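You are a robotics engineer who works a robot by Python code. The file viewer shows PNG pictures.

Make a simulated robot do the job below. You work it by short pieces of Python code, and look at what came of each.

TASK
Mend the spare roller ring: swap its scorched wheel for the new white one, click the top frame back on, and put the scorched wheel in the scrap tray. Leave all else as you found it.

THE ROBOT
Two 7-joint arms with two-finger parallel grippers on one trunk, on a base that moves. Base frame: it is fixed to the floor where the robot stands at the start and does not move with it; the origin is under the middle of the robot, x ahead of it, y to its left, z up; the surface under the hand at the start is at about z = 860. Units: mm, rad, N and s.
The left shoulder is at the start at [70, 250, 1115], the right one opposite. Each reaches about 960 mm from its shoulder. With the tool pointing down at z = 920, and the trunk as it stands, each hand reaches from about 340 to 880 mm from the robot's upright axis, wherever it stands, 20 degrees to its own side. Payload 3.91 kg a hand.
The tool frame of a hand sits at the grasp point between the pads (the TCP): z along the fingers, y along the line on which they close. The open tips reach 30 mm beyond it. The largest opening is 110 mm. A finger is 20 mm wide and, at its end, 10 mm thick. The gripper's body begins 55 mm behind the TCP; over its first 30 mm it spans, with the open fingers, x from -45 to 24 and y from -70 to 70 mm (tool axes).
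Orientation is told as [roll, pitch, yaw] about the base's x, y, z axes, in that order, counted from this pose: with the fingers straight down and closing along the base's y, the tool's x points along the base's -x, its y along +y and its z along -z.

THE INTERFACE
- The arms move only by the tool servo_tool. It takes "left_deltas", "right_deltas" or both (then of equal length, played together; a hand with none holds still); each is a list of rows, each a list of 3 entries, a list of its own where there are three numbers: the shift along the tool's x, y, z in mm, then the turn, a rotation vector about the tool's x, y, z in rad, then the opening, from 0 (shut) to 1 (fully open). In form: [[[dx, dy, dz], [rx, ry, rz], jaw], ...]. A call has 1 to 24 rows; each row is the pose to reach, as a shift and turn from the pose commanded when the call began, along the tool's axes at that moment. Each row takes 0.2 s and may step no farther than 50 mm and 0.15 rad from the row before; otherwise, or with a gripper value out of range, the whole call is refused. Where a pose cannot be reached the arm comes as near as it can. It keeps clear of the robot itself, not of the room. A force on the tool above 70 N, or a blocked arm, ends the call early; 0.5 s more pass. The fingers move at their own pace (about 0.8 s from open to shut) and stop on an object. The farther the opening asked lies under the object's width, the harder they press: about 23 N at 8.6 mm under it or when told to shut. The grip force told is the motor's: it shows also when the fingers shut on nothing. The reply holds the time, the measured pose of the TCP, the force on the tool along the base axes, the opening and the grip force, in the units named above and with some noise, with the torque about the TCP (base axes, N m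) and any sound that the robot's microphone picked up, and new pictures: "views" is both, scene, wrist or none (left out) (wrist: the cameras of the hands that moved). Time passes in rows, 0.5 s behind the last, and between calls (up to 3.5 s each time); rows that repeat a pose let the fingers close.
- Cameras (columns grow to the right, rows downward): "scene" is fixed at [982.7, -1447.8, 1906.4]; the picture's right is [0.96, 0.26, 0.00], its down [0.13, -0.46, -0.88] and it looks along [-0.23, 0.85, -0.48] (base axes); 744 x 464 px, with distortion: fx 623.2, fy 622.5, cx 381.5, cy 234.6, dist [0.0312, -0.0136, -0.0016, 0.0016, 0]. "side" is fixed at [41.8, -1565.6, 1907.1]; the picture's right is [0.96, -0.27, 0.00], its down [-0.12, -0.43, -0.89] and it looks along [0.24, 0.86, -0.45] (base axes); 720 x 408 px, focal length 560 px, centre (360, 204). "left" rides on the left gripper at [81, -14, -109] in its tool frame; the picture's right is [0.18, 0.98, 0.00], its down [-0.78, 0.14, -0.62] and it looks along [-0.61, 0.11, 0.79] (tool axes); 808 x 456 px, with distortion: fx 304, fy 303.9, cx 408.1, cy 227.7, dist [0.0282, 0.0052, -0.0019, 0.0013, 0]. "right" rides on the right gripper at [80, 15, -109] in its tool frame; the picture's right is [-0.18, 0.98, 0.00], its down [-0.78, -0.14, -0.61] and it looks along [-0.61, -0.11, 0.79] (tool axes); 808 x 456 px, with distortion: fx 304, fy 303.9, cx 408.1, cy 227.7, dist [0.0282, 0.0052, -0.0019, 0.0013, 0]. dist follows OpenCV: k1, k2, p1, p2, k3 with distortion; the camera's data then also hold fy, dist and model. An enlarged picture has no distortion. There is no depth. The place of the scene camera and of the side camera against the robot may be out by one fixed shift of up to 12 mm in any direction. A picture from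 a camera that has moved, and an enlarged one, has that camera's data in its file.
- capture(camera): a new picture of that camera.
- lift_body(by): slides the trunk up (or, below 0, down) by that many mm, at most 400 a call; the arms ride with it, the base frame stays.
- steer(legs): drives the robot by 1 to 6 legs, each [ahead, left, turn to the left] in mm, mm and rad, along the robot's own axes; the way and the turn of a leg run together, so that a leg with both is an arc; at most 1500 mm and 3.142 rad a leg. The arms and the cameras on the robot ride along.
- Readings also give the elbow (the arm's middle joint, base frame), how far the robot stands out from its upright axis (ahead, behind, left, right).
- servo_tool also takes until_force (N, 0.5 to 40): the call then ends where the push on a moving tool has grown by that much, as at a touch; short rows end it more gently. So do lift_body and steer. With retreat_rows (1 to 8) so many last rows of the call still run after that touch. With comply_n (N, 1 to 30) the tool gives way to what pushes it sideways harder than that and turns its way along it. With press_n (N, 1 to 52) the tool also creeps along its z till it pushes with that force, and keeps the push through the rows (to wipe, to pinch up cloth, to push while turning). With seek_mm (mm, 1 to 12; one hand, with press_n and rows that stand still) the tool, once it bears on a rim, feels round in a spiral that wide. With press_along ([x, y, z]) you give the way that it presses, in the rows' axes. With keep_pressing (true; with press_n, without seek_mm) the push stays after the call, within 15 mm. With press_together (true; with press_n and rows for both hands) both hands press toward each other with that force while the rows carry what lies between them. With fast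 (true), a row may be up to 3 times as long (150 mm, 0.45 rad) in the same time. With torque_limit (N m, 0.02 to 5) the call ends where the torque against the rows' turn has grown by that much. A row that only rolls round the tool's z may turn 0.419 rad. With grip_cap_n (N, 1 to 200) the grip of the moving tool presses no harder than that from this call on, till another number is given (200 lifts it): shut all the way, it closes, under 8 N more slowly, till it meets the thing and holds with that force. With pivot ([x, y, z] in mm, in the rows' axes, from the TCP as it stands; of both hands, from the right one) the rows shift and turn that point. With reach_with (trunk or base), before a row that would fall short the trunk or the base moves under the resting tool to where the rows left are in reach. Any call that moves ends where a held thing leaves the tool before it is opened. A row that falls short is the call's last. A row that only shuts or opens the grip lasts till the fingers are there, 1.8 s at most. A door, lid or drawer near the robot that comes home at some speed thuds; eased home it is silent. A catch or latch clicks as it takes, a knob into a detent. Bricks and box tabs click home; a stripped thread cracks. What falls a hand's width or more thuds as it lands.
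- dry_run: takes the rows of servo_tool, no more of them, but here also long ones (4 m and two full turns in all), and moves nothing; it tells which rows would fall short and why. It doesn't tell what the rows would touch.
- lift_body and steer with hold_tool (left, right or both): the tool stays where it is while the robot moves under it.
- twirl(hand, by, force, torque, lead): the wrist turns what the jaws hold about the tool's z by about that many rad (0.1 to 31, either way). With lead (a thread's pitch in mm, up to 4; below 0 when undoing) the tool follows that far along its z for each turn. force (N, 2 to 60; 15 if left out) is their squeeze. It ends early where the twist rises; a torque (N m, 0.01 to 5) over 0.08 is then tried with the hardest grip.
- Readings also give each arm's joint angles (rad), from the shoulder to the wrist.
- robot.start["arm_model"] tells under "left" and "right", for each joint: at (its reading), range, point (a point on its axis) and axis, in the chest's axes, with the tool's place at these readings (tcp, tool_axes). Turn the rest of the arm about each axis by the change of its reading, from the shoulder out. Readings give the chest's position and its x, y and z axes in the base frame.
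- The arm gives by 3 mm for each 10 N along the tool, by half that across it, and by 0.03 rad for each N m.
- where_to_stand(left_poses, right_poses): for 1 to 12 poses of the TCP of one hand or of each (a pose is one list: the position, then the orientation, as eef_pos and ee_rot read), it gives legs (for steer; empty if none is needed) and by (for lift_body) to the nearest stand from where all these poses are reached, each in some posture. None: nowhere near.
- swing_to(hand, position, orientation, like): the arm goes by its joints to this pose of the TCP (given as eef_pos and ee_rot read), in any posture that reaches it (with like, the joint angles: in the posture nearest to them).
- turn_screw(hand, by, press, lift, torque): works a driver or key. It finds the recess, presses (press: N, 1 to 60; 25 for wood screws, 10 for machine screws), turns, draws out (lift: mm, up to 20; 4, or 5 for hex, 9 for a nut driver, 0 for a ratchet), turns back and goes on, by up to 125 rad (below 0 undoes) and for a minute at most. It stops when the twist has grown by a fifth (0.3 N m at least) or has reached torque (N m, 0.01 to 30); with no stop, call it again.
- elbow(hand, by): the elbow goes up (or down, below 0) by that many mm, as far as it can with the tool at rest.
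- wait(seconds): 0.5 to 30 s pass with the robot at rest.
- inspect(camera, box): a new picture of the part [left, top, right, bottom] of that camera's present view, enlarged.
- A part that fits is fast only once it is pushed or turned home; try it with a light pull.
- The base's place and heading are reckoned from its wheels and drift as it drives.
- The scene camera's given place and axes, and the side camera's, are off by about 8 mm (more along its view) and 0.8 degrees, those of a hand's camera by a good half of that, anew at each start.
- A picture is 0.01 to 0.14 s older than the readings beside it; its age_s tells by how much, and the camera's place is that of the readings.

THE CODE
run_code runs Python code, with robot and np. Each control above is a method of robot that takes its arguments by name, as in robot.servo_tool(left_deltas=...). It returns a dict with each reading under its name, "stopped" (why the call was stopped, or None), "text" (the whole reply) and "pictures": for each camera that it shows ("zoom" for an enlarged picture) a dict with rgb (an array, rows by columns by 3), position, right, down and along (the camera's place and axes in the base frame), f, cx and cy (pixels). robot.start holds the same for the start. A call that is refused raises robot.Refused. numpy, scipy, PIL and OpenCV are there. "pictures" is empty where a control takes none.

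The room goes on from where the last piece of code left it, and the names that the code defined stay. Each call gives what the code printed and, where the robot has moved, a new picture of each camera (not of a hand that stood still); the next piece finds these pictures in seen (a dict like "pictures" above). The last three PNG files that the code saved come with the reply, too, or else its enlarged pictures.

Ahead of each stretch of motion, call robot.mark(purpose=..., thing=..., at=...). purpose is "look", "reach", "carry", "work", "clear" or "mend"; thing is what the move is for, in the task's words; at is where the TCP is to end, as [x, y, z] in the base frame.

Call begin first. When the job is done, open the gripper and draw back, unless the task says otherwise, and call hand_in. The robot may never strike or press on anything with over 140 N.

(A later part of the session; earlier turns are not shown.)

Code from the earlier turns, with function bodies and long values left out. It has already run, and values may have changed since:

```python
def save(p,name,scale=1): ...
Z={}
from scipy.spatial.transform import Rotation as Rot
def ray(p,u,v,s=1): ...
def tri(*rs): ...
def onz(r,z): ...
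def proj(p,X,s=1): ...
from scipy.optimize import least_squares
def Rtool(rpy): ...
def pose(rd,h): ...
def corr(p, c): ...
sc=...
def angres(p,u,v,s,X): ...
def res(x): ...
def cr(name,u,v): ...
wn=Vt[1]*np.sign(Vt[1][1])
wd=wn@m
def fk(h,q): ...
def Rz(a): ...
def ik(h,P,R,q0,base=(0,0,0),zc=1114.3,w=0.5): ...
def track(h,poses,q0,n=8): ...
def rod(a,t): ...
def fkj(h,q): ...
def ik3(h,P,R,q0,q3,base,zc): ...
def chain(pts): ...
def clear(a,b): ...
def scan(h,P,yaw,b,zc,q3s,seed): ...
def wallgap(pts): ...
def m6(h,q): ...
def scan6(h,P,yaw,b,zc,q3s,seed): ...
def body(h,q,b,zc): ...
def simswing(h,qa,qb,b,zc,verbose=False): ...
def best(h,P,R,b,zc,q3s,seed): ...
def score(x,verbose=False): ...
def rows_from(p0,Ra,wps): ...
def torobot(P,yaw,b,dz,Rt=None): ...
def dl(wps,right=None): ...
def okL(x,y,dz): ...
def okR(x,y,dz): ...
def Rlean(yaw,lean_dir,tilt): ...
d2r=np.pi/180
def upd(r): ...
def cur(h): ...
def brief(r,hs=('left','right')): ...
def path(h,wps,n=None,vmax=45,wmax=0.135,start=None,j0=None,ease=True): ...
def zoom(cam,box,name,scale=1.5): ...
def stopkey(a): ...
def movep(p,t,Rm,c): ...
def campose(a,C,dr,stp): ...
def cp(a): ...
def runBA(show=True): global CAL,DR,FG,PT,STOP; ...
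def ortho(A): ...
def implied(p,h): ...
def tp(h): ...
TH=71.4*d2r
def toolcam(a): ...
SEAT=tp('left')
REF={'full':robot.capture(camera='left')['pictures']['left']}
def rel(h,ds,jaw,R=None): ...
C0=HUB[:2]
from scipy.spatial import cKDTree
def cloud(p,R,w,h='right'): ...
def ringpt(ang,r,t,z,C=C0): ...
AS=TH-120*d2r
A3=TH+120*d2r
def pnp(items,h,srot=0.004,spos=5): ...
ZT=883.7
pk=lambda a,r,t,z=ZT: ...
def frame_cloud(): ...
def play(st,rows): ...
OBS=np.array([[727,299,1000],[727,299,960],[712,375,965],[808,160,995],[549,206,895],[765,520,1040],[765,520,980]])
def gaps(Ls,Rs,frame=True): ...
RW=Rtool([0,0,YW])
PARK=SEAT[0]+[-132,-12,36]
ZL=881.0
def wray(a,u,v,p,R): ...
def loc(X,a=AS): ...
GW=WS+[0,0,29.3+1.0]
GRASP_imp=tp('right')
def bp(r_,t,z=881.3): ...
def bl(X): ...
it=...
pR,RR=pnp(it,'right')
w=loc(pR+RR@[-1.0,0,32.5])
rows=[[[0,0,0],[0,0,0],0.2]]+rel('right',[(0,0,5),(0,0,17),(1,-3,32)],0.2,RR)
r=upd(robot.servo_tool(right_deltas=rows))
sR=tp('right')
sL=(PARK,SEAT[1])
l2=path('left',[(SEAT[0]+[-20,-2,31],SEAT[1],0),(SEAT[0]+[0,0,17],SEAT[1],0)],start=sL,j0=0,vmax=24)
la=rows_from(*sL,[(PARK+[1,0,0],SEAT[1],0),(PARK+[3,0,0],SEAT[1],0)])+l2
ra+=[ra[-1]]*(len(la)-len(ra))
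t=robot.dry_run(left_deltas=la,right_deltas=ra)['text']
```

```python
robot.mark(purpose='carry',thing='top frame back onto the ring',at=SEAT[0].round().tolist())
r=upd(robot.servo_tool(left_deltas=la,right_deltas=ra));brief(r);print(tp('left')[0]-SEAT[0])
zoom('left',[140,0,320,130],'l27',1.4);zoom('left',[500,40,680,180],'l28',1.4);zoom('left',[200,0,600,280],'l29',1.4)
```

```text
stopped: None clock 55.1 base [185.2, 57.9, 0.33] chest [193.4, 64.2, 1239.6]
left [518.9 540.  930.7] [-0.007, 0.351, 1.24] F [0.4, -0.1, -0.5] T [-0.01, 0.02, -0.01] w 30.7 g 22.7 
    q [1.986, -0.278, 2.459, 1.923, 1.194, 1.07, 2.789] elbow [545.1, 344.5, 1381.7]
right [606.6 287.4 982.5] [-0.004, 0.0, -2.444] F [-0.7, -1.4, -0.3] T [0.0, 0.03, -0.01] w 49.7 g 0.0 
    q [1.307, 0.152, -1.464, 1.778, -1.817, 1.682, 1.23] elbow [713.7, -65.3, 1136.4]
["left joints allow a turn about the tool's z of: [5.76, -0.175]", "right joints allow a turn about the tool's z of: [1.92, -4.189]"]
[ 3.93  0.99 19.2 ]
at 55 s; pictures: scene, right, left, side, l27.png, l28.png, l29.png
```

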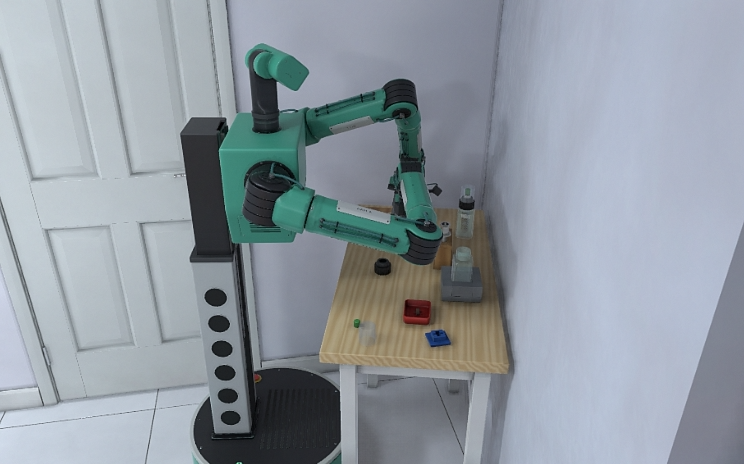

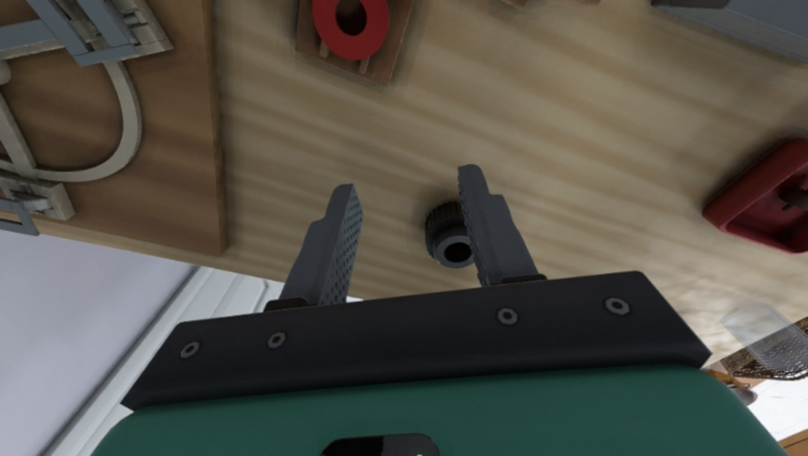

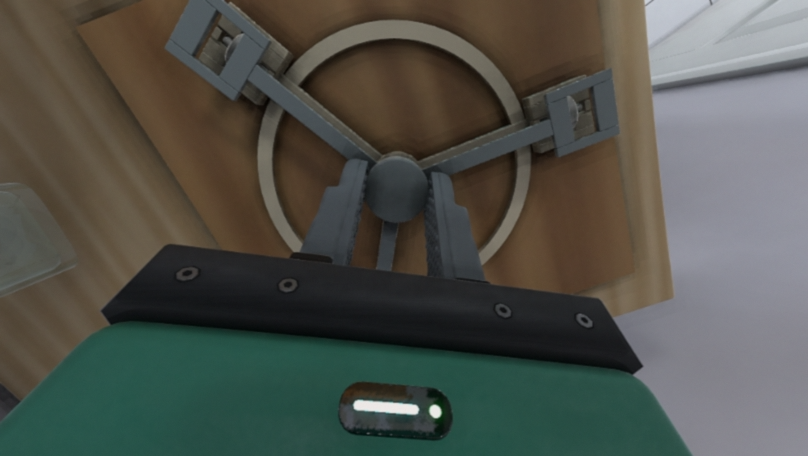

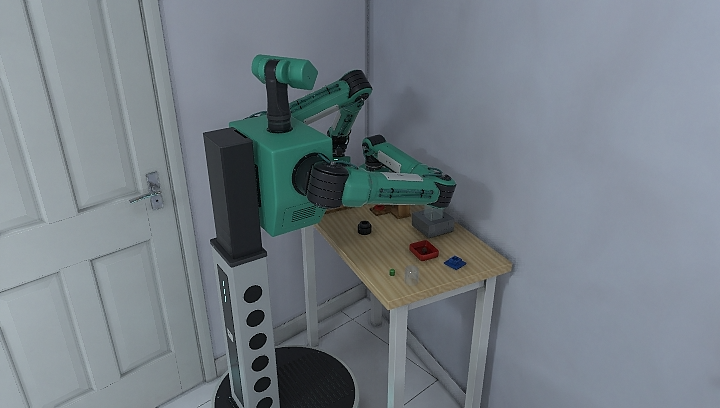

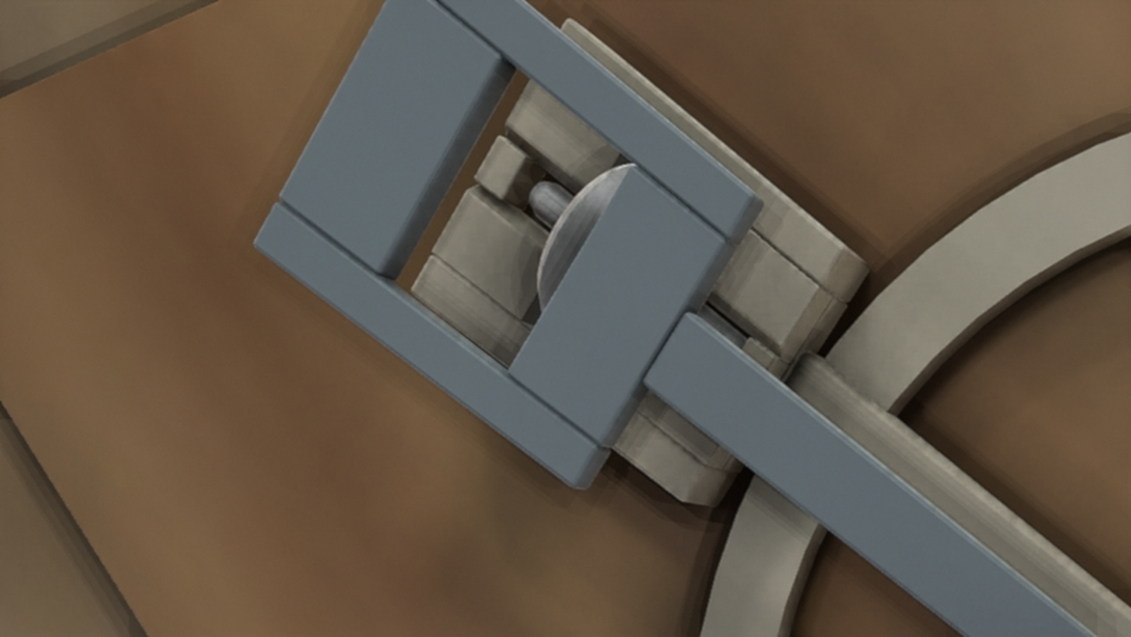

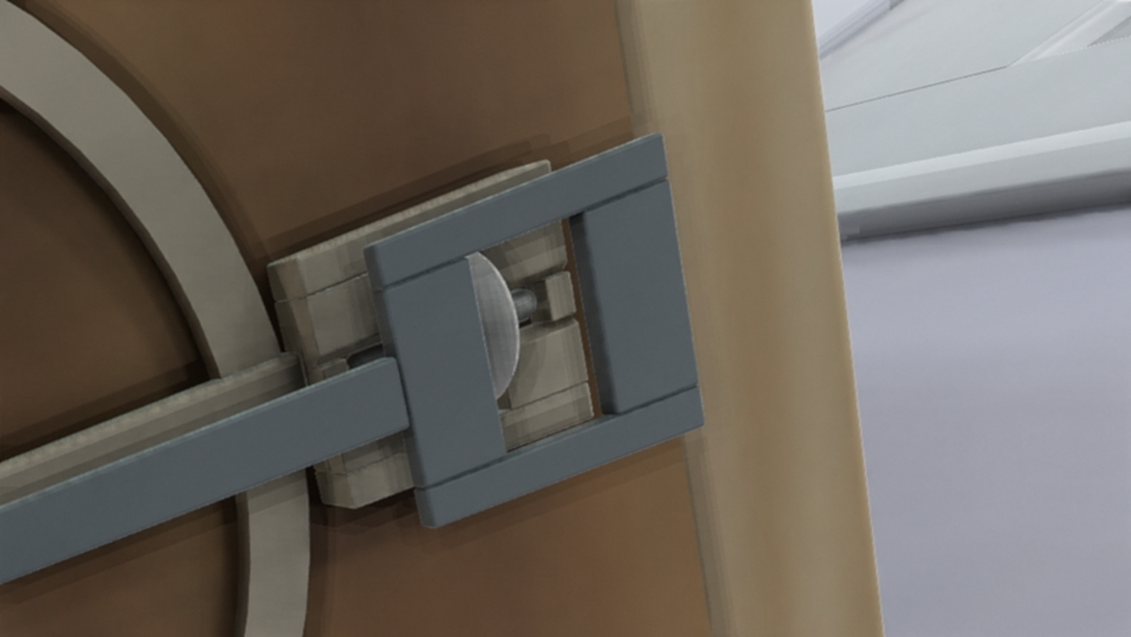

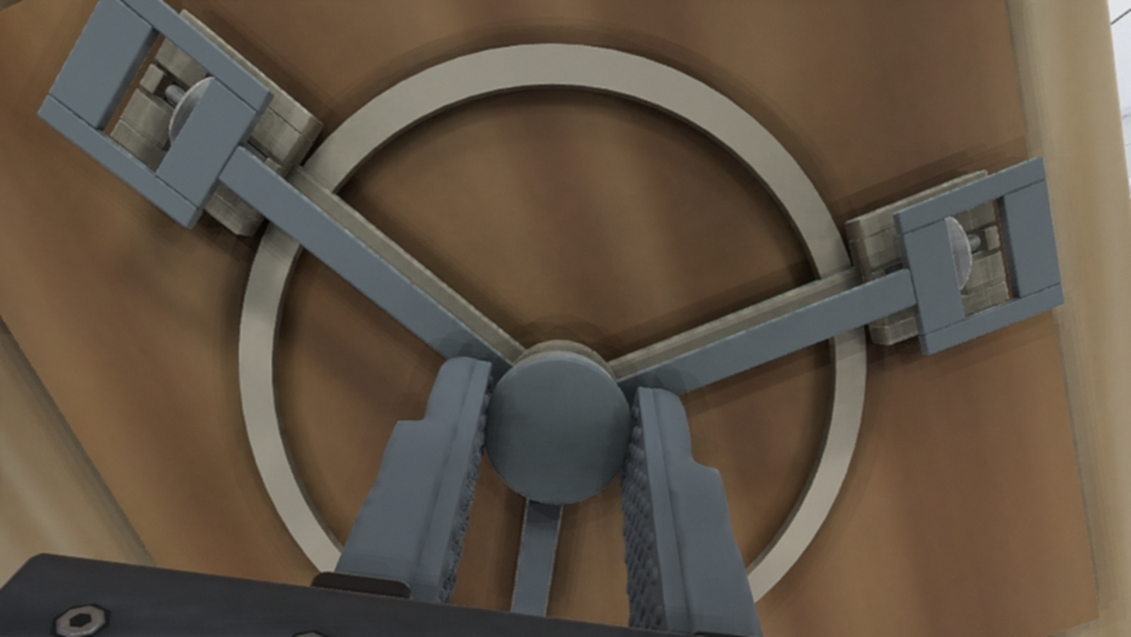

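```python
from scipy.ndimage import map_coordinates, gaussian_filter
def band_pts(a,p,R,angs):
    im=np.asarray(Z[a]['rgb']).astype(float);g=gaussian_filter(im[...,2]/(im[...,0]+5),0.8);tc=toolcam(a);out=[]
    for an in angs:
        rr=np.linspace(78.5,85.5,57);X=np.array([ringpt(an,r_,0,875) for r_ in rr]);uv=proj(tc,(X-p)@R,1)
        if (uv<3).any() or (uv[:,0]>im.shape[1]-4).any() or (uv[:,1]>im.shape[0]-4).any(): continue
        v=map_coordinates(g,[uv[:,1],uv[:,0]],order=1);hi=v[:8].mean();lo=v[-8:].mean()
        if hi-lo<0.15 or hi>0.98 or lo>0.7: continue
        m=(hi+lo)/2;k=np.where((v[:-1]>=m)&(v[1:]<m))[0]
        if len(k)!=1: continue
        k=k[0];f=(v[k]-m)/(v[k]-v[k+1]);out.append(uv[k]*(1-f)+uv[k+1]*f)
    return np.array(out)
def tray_(a,u,v,p,R,s):
    o,d=ray(toolcam(a),u,v,s);return p+R@o,R@d
angs=np.r_[np.arange(-34,28,2),np.arange(120,176,2),np.arange(208,296,2)]*d2r
def circ(P):
    s=least_squares(lambda x:np.linalg.norm(P[:,:2]-x[:2],axis=1)-x[2],np.r_[C0,82],loss='soft_l1',f_scale=0.1);return s.x,np.std(s.fun),len(P)
Z['lREF']=REF['full'];sc['lREF']=1
refP=np.array([onz(tray_(a,u,v,*SEAT,1),875) for a in('lREF',) for u,v in band_pts(a,*SEAT,angs)]);cref=circ(refP);print('ref',cref)
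refQ=np.array([onz(tray_(a,u,v,*SEAT,1),875) for a in('l15','l16','l19') for u,v in band_pts(a,*SEAT,angs)]);print('ref zoom',circ(refQ))
feat=[(('l15',799,228),871.2),(('l15',628,498),871.2),(('l16',324,254),871.2),(('l16',381,517),871.2),(('l15',733,325),877),(('l16',352,351),877)]
FX=[onz(tray_(a,u,v,*SEAT,1.4),z) for (a,u,v),z in feat]
def register(pics,fobs,p0,Ra):
    for it_ in range(2):
        bp_=[(a,band_pts(a,p0,Ra,angs)) for a in pics];pA,RA=p0,Ra
        def f(x):
            p=pA+x[:3];R=Rot.from_rotvec(x[3:]).as_matrix()@RA
            r=[Rot.from_matrix(R@Rprior.T).as_rotvec()[:2]/0.002]
            for a,uvs in bp_:
                if len(uvs)==0: continue
                tc=toolcam(a);d=np.array([ray(tc,u,v,1)[1] for u,v in uvs])@R.T;o=p+R@tc['position'];P=o+d*((875-o[2])/d[:,2])[:,None]
                r.append((np.linalg.norm(P[:,:2]-cref[0][:2],axis=1)-cref[0][2])/0.3)
            for (a,u,v),X in zip(fobs,FX): r.append((onz(tray_(a,u,v,p,R,1.4),X[2])-X)[:2]/0.15)
            return np.concatenate(r)
        s=least_squares(f,np.zeros(6),loss='soft_l1',x_scale=[1,1,1,.005,.005,.005]);p0=pA+s.x[:3];Ra=Rot.from_rotvec(s.x[3:]).as_matrix()@RA
    print([len(u) for _,u in bp_],'feat res',(s.fun[-2*len(fobs):]*0.15).round(2))
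    return p0,Ra
pI,Rprior=implied(Z['l29'],'left')
pL,RLc=register(['l29'],[('l27',869,265),('l27',711,505),('l28',268,264),('l28',323,503),('l27',811,352),('l28',296,352)],SEAT[0]+[1.5,0.5,18.5],Rprior)
print(pL-SEAT[0],Rot.from_matrix(RLc@SEAT[1].T).as_rotvec()*1000,Rot.from_matrix(Rprior@SEAT[1].T).as_rotvec()*1000)
# the frame in the hand
for (a,u,v),(b_,u2,v2) in [(('l15',252,246),('l27',253,244)),(('l15',577,491),('l27',580,489)),(('l16',663,130),('l28',661,133)),(('l16',705,424),('l28',703,426)),(('l16',430,527),('l28',429,528))]:
    print(onz(tray_(b_,u2,v2,*SEAT,1.4),ZT)-onz(tray_(a,u,v,*SEAT,1.4),ZT))
print([(Z[k]['f'],Z[k]['cx'],Z[k]['cy']) for k in('l15','l27','l16','l28')])
```

```text
ref (array([514.97, 531.48,  82.38]), np.float64(0.08082165929805814), 83)
ref zoom (array([514.91, 531.61,  82.26]), np.float64(0.039970165269397936), 59)
[100] feat res [ 0.06 -0.12  0.27 -0.2  -0.   -0.16 -0.1   0.06  0.11 -0.13 -0.46 -0.  ]
[ 1.39  0.2  19.11] [0.45 0.43 0.61] [-0.11  1.22  0.27]
[-0.15 -0.14  0.  ]
[-0.33 -0.13  0.  ]
[0.2  0.26 0.  ]
[0.22 0.18 0.  ]
[0.12 0.09 0.  ]
[(1082.5, 1023.4, 792.8), (1082.5, 1023.4, 792.8), (1000.2, -178.9, 606.5), (1000.2, -178.9, 606.5)]
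at 55 s; pictures: none, as the robot has not moved
```

```python
c=-(pL-SEAT[0]);c[2]=0
rows=rel('left',[c+[0,0,-z] for z in(3,6,9,12,15,17.5,19.5)],0.0,RLc)
r=upd(robot.servo_tool(left_deltas=rows,until_force=3));brief(r,['left']);print(tp('left')[0]-SEAT[0])
zoom('left',[140,0,320,130],'l30',1.4);zoom('left',[500,40,680,180],'l31',1.4);zoom('right',[0,0,220,240],'r32',1.4)
```

```text
stopped: stopped in row 7 (left hand): the force on the tool changed by as much as was asked; the commanded pose now lies on the row's line, as far along as the tool got clock 57.2 base [185.2, 57.9, 0.33] chest [193.5, 64.2, 1239.5]
left [517.7 538.7 910.7] [-0.005, 0.351, 1.24] F [0.6, 0.1, -0.6] T [-0.04, -0.03, 0.03] w 30.7 g 22.9 
    q [1.948, -0.267, 2.471, 1.911, 1.222, 1.049, 2.773] elbow [552.1, 351.4, 1369.8]
["left joints allow a turn about the tool's z of: [5.76, -0.175]", 'heard: snap', "stopped in row 7 (left hand): the force on the tool changed by as much as was asked; the commanded pose now lies on the row's line, as far along as the tool got"]
[1.43 0.65 0.18]
at 57 s; pictures: scene, left, side, l30.png, l31.png, r32.png
```

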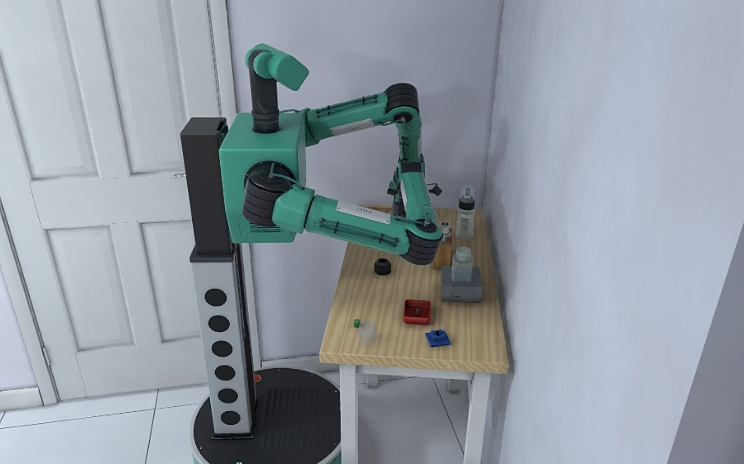

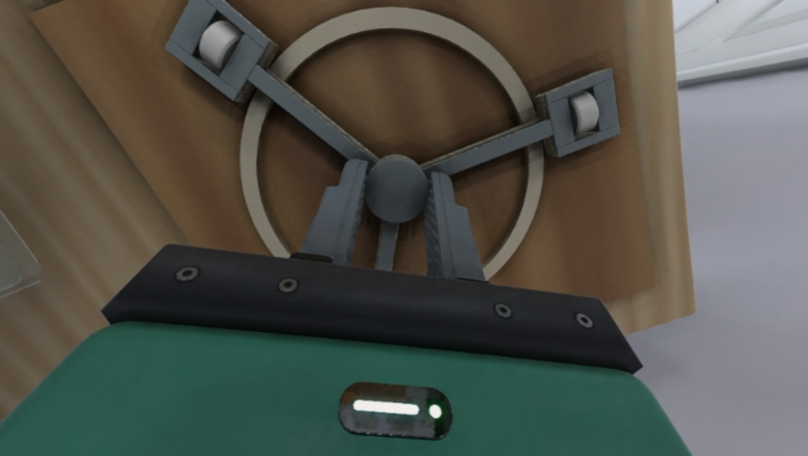

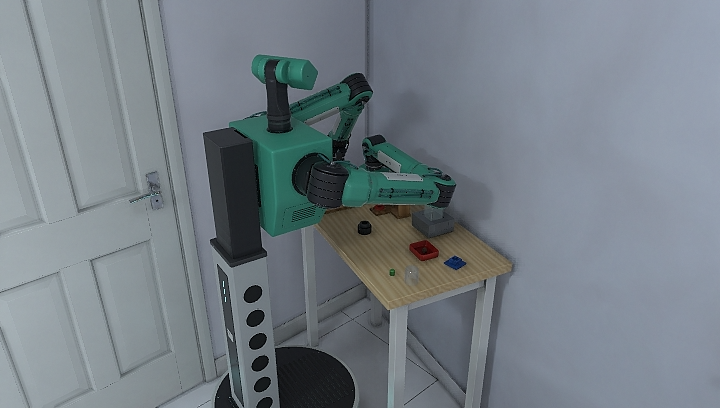

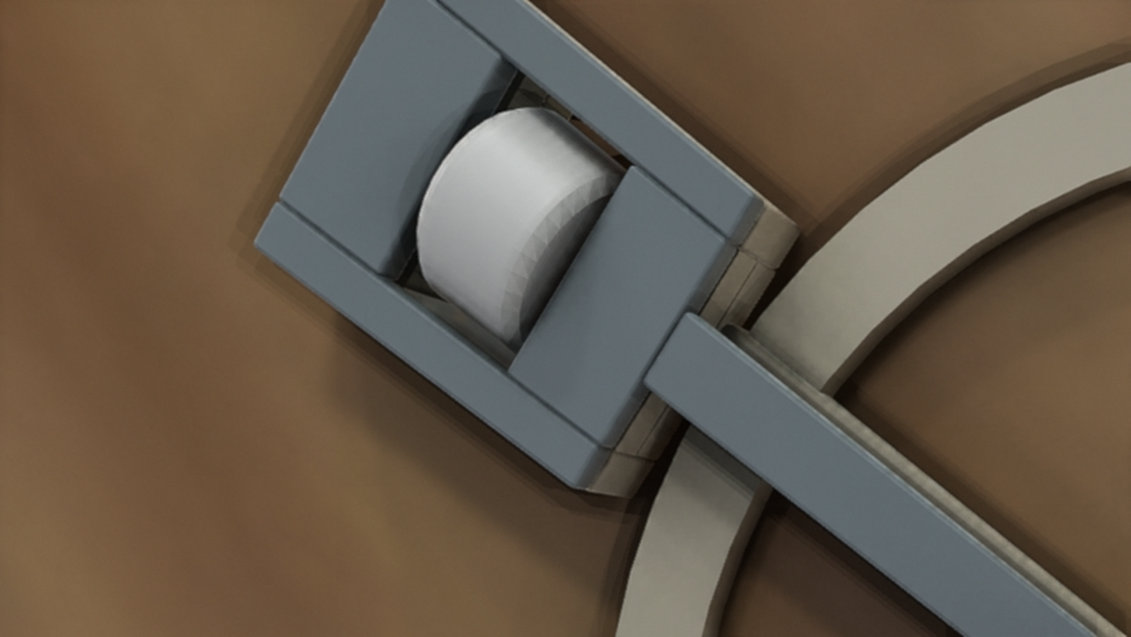

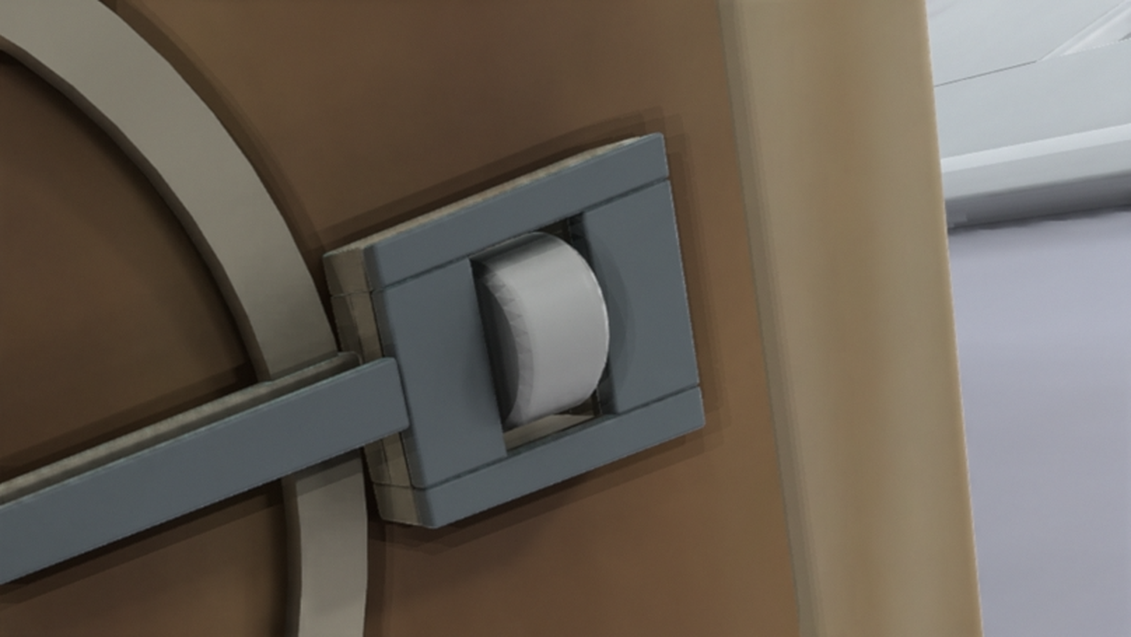

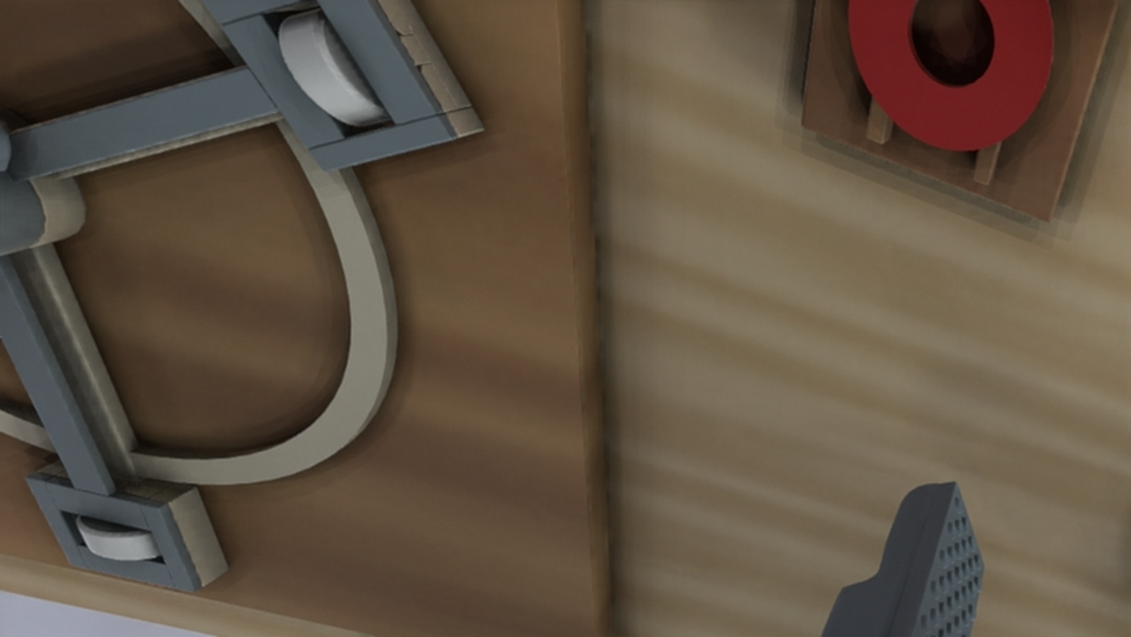

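```python
robot.mark(purpose='work',thing='top frame, light pull to try the click',at=(SEAT[0]+[0,0,4]).round().tolist())
r=upd(robot.servo_tool(left_deltas=rel('left',[(0,0,2.5),(0,0,5)],0.0,RLc),until_force=4));brief(r,['left']);print(tp('left')[0]-SEAT[0])
zoom('left',[200,0,600,280],'l32',1.4)
P=np.array([onz(tray_('l32',u,v,*SEAT,1),875) for u,v in band_pts('l32',*SEAT,angs)]);print('band as seen from the hand',circ(P),'seated reference',cref[0])
zoom('right',[0,0,220,240],'r33',1.4)
```

```text
stopped: None clock 58.0 base [185.2, 57.9, 0.33] chest [193.4, 64.2, 1239.6]
left [517.8 538.5 917.4] [-0.007, 0.351, 1.24] F [0.2, 0.3, -0.8] T [0.01, -0.06, -0.02] w 30.7 g 23.1 
    q [1.958, -0.271, 2.464, 1.916, 1.216, 1.056, 2.775] elbow [547.4, 349.0, 1369.9]
["left joints allow a turn about the tool's z of: [5.76, -0.175]"]
[1.28 1.44 5.08]
band as seen from the hand (array([514.95, 531.55,  82.3 ]), np.float64(0.04865890604382121), 81) seated reference [514.97 531.48  82.38]
at 58 s; pictures: scene, left, side, l32.png, r33.png
```

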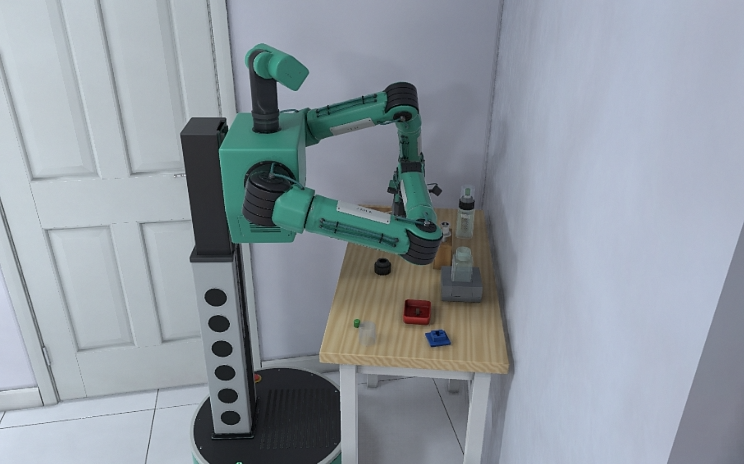

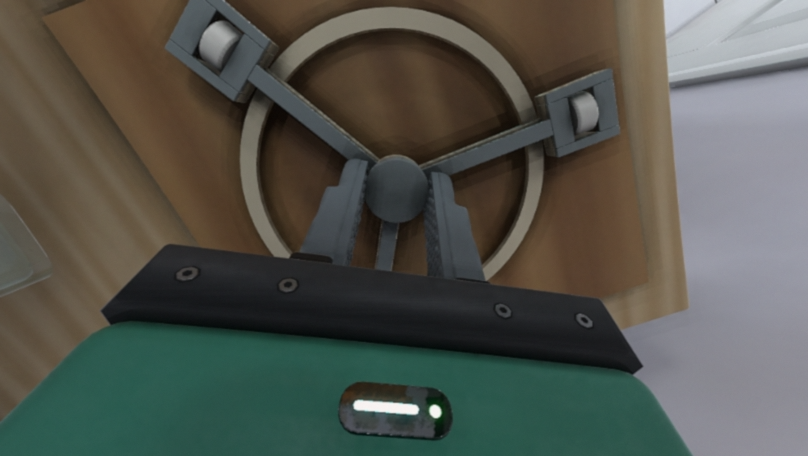

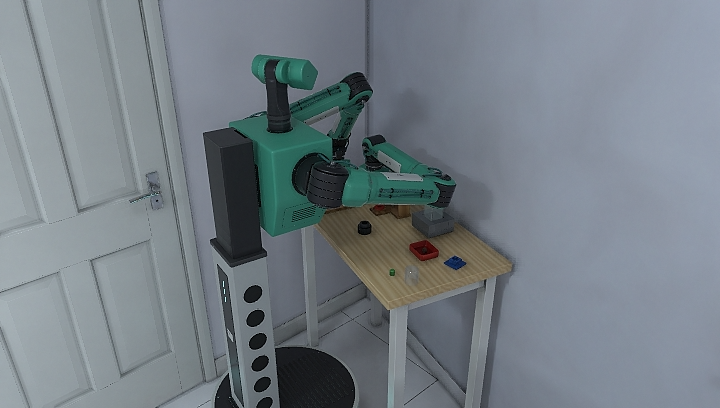

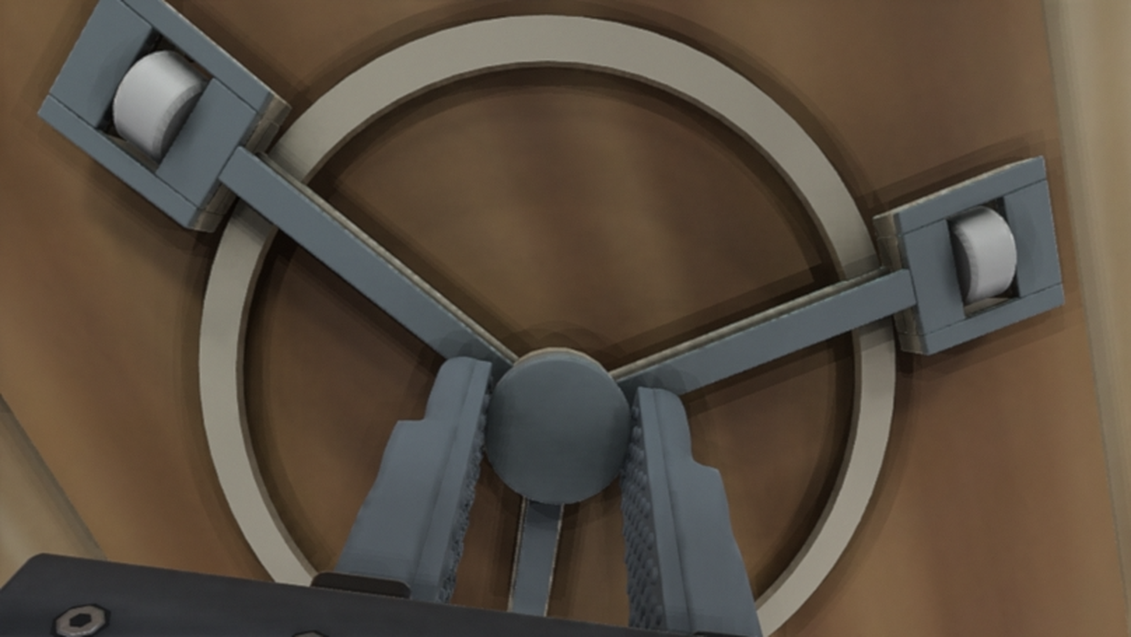

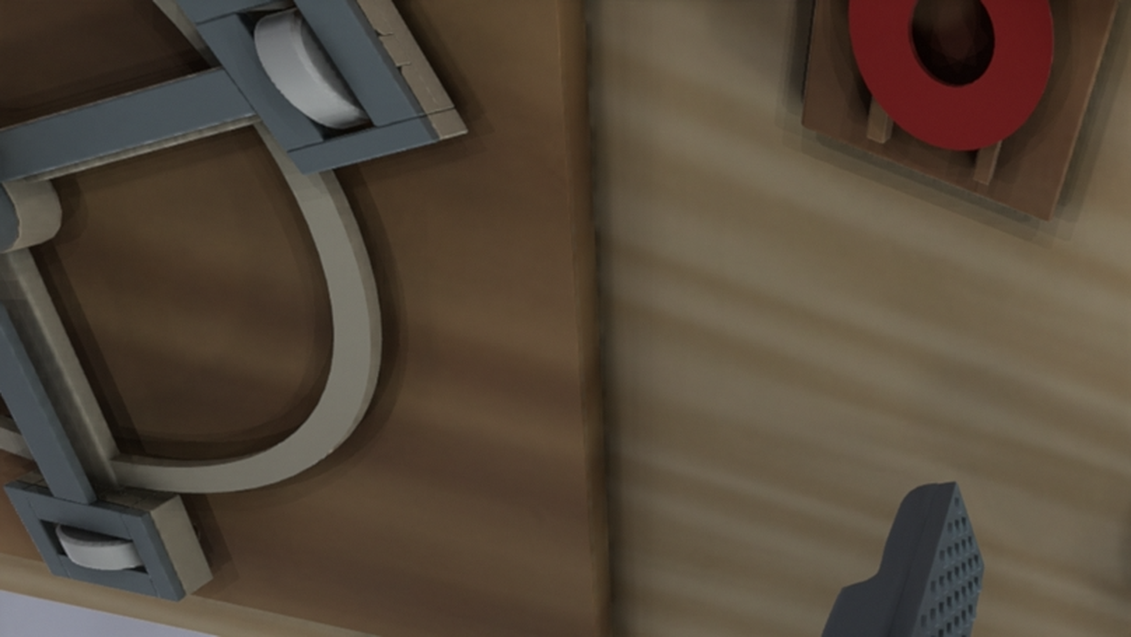

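```python
robot.mark(purpose='carry',thing='mended roller ring back on its board',at=SEAT[0].round().tolist())
r=upd(robot.servo_tool(left_deltas=rel('left',[(0,0,-2.5),(0,0,-5),(0,0,-7)],0.0,RLc),until_force=3));brief(r,['left']);print(tp('left')[0]-SEAT[0])
sL=tp('left');sR=tp('right')
l2=path('left',[(sL[0]+[0,0,25],sL[1],0.55),(sL[0]+[-35,5,115],sL[1],1.0)],start=sL,j0=0.45,vmax=30)
la=[[[0,0,0],[0,0,0],0.45]]+l2
ra=path('right',[((600,215,1030),sR[1],1.0)],start=sR,n=len(la))
t=robot.dry_run(left_deltas=la,right_deltas=ra)['text'];print(t)
for l,r_ in zip(play(sL,la),play(sR,ra)):
    c=cloud(*r_);lc=cloud(*l,'left');print(l[0].round(),r_[0].round(),round(cKDTree(c).query(lc)[0].min()),cKDTree(c).query(OBS)[0].round(),round((wd+12-lc[:,:2]@wn).min()))
if 'every row' in t and abs(sL[0][2]-SEAT[0][2])<2:
    robot.mark(purpose='clear',thing='mended roller ring',at=(sL[0]+[-35,5,115]).round().tolist())
    r=upd(robot.servo_tool(left_deltas=la,right_deltas=ra));brief(r)
    zoom('left',[140,40,560,300],'l33',1.4);zoom('scene',[340,180,510,370],'s15',1.5);zoom('side',[370,200,490,290],'d15',1.5)
```

```text
stopped: stopped in row 3 (left hand): the force on the tool changed by as much as was asked; the commanded pose now lies on the row's line, as far along as the tool got clock 59.4 base [185.2, 57.9, 0.33] chest [193.4, 64.3, 1239.5]
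left [517.2 538.8 912.6] [-0.004, 0.354, 1.239] F [0.8, 1.3, 0.2] T [-0.01, -0.05, -0.01] w 30.7 g 22.3 
    q [1.946, -0.269, 2.468, 1.911, 1.223, 1.052, 2.772] elbow [551.5, 348.1, 1370.6]
["left joints allow a turn about the tool's z of: [5.76, -0.175]", "stopped in row 3 (left hand): the force on the tool changed by as much as was asked; the commanded pose now lies on the row's line, as far along as the tool got"]
[1.99 1.65 0.35]
every row is in reach
[519. 540. 913.] [608. 282. 986.] 134 [ 87.  95. 129. 166. 104. 198. 225.] 119
[519. 540. 925.] [607. 271. 993.] 144 [ 97. 101. 139. 164. 104. 210. 238.] 119
[519. 541. 947.] [ 605.  258. 1002.] 156 [107. 111. 148. 163. 107. 225. 253.] 119
[514. 541. 972.] [ 603.  245. 1010.] 172 [117. 121. 158. 163. 109. 240. 269.] 116
[504. 543. 997.] [ 602.  232. 1019.] 191 [128. 134. 168. 162. 111. 255. 284.] 110
[ 492.  544. 1017.] [ 601.  221. 1026.] 210 [137. 145. 177. 158. 113. 268. 297.] 103
[ 484.  545. 1028.] [ 600.  215. 1030.] 219 [142. 152. 182. 156. 115. 275. 304.] 99
stopped: None clock 62.0 base [185.2, 57.9, 0.33] chest [193.3, 63.7, 1235.8]
left [ 483.2  544.4 1026.7] [-0.004, 0.352, 1.238] F [-0.6, -0.3, -0.2] T [0.0, -0.01, 0.01] w 109.9 g 0.1 
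    q [2.166, -0.328, 2.339, 2.056, 1.065, 1.197, 2.758] elbow [520.0, 315.6, 1440.1]
right [ 599.4  217.1 1025.9] [-0.006, 0.003, -2.444] F [0.0, -0.5, -0.8] T [0.0, 0.03, -0.01] w 109.8 g 0.1 
    q [1.375, 0.309, -1.426, 2.005, -1.71, 1.717, 1.302] elbow [731.2, -127.3, 1164.1]
["left joints allow a turn about the tool's z of: [5.934, -0.175]", "right joints allow a turn about the tool's z of: [1.745, -4.189]"]
at 62 s; pictures: scene, right, left, side, l33.png, s15.png, d15.png
```

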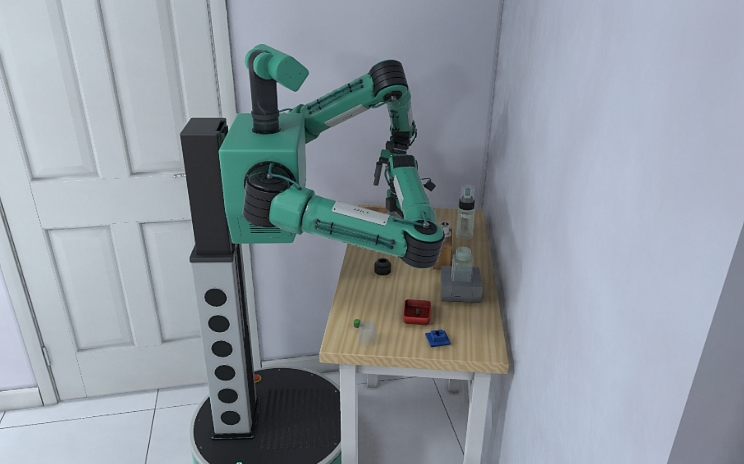

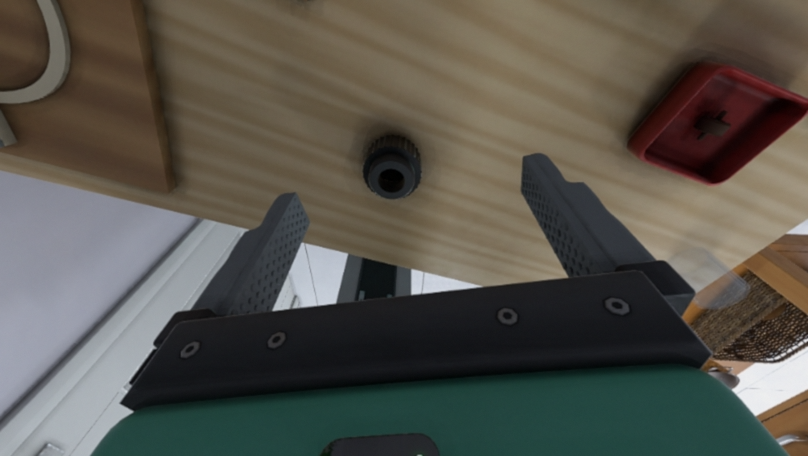

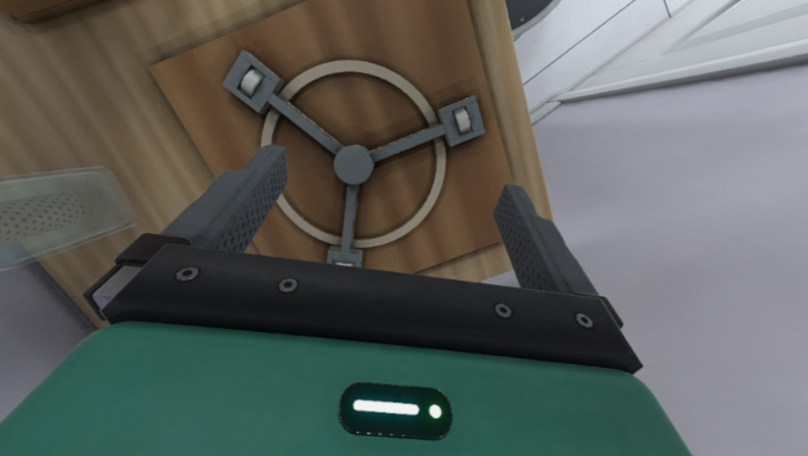

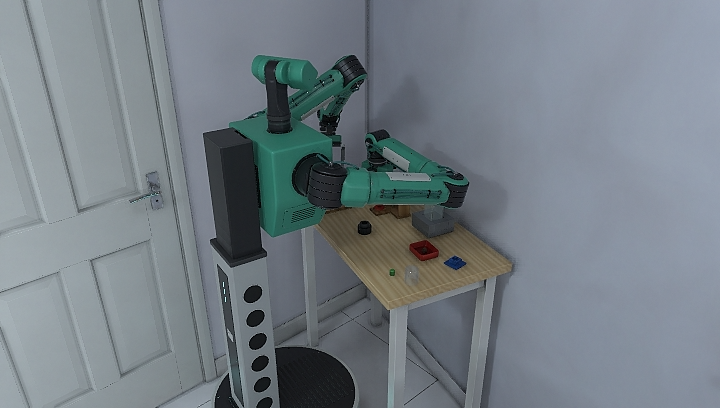

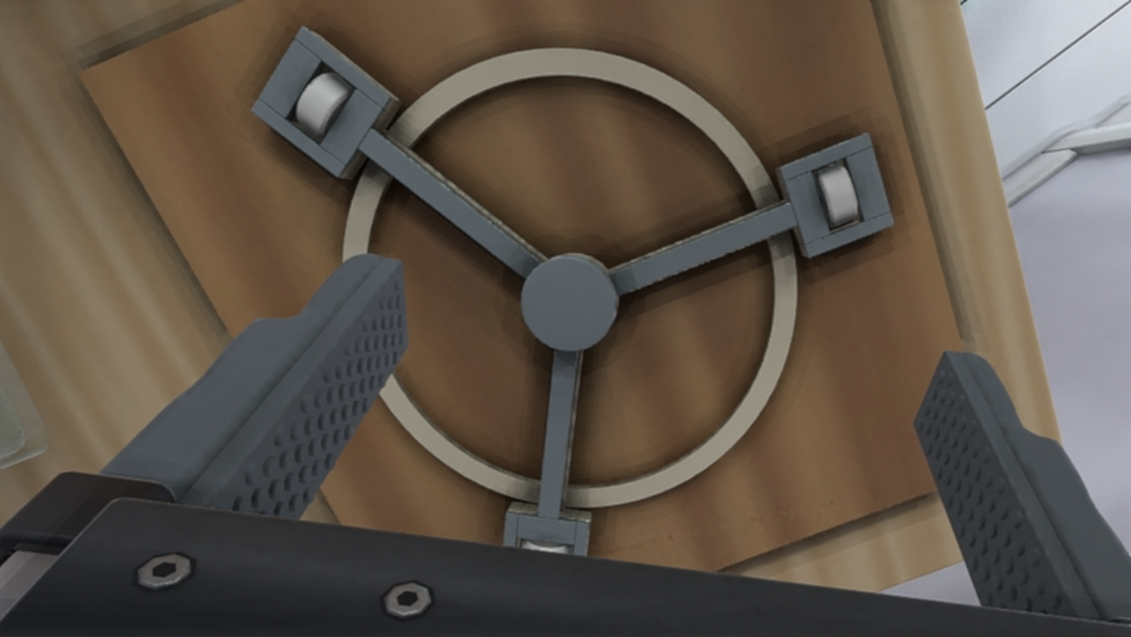

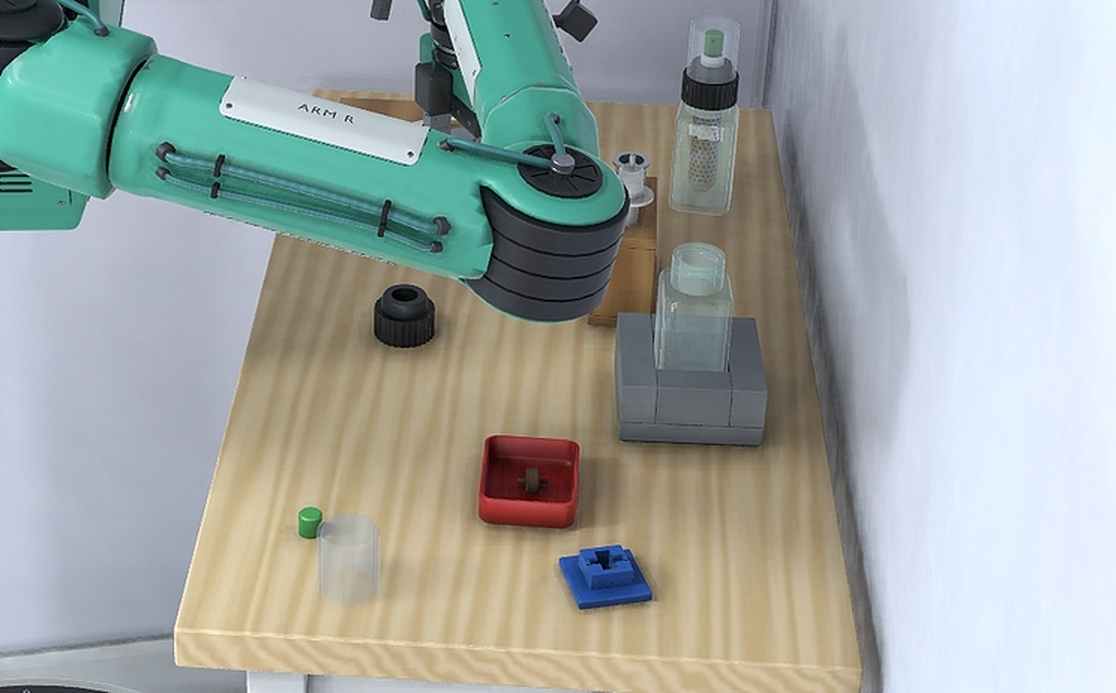

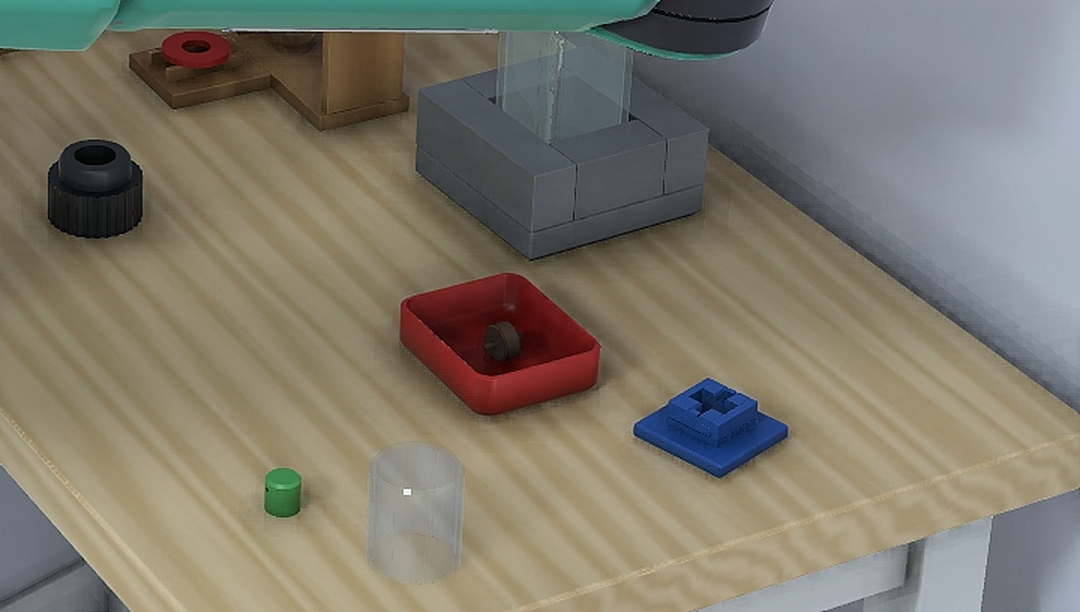

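Request:
hand_in()

```text
Handed in.
```

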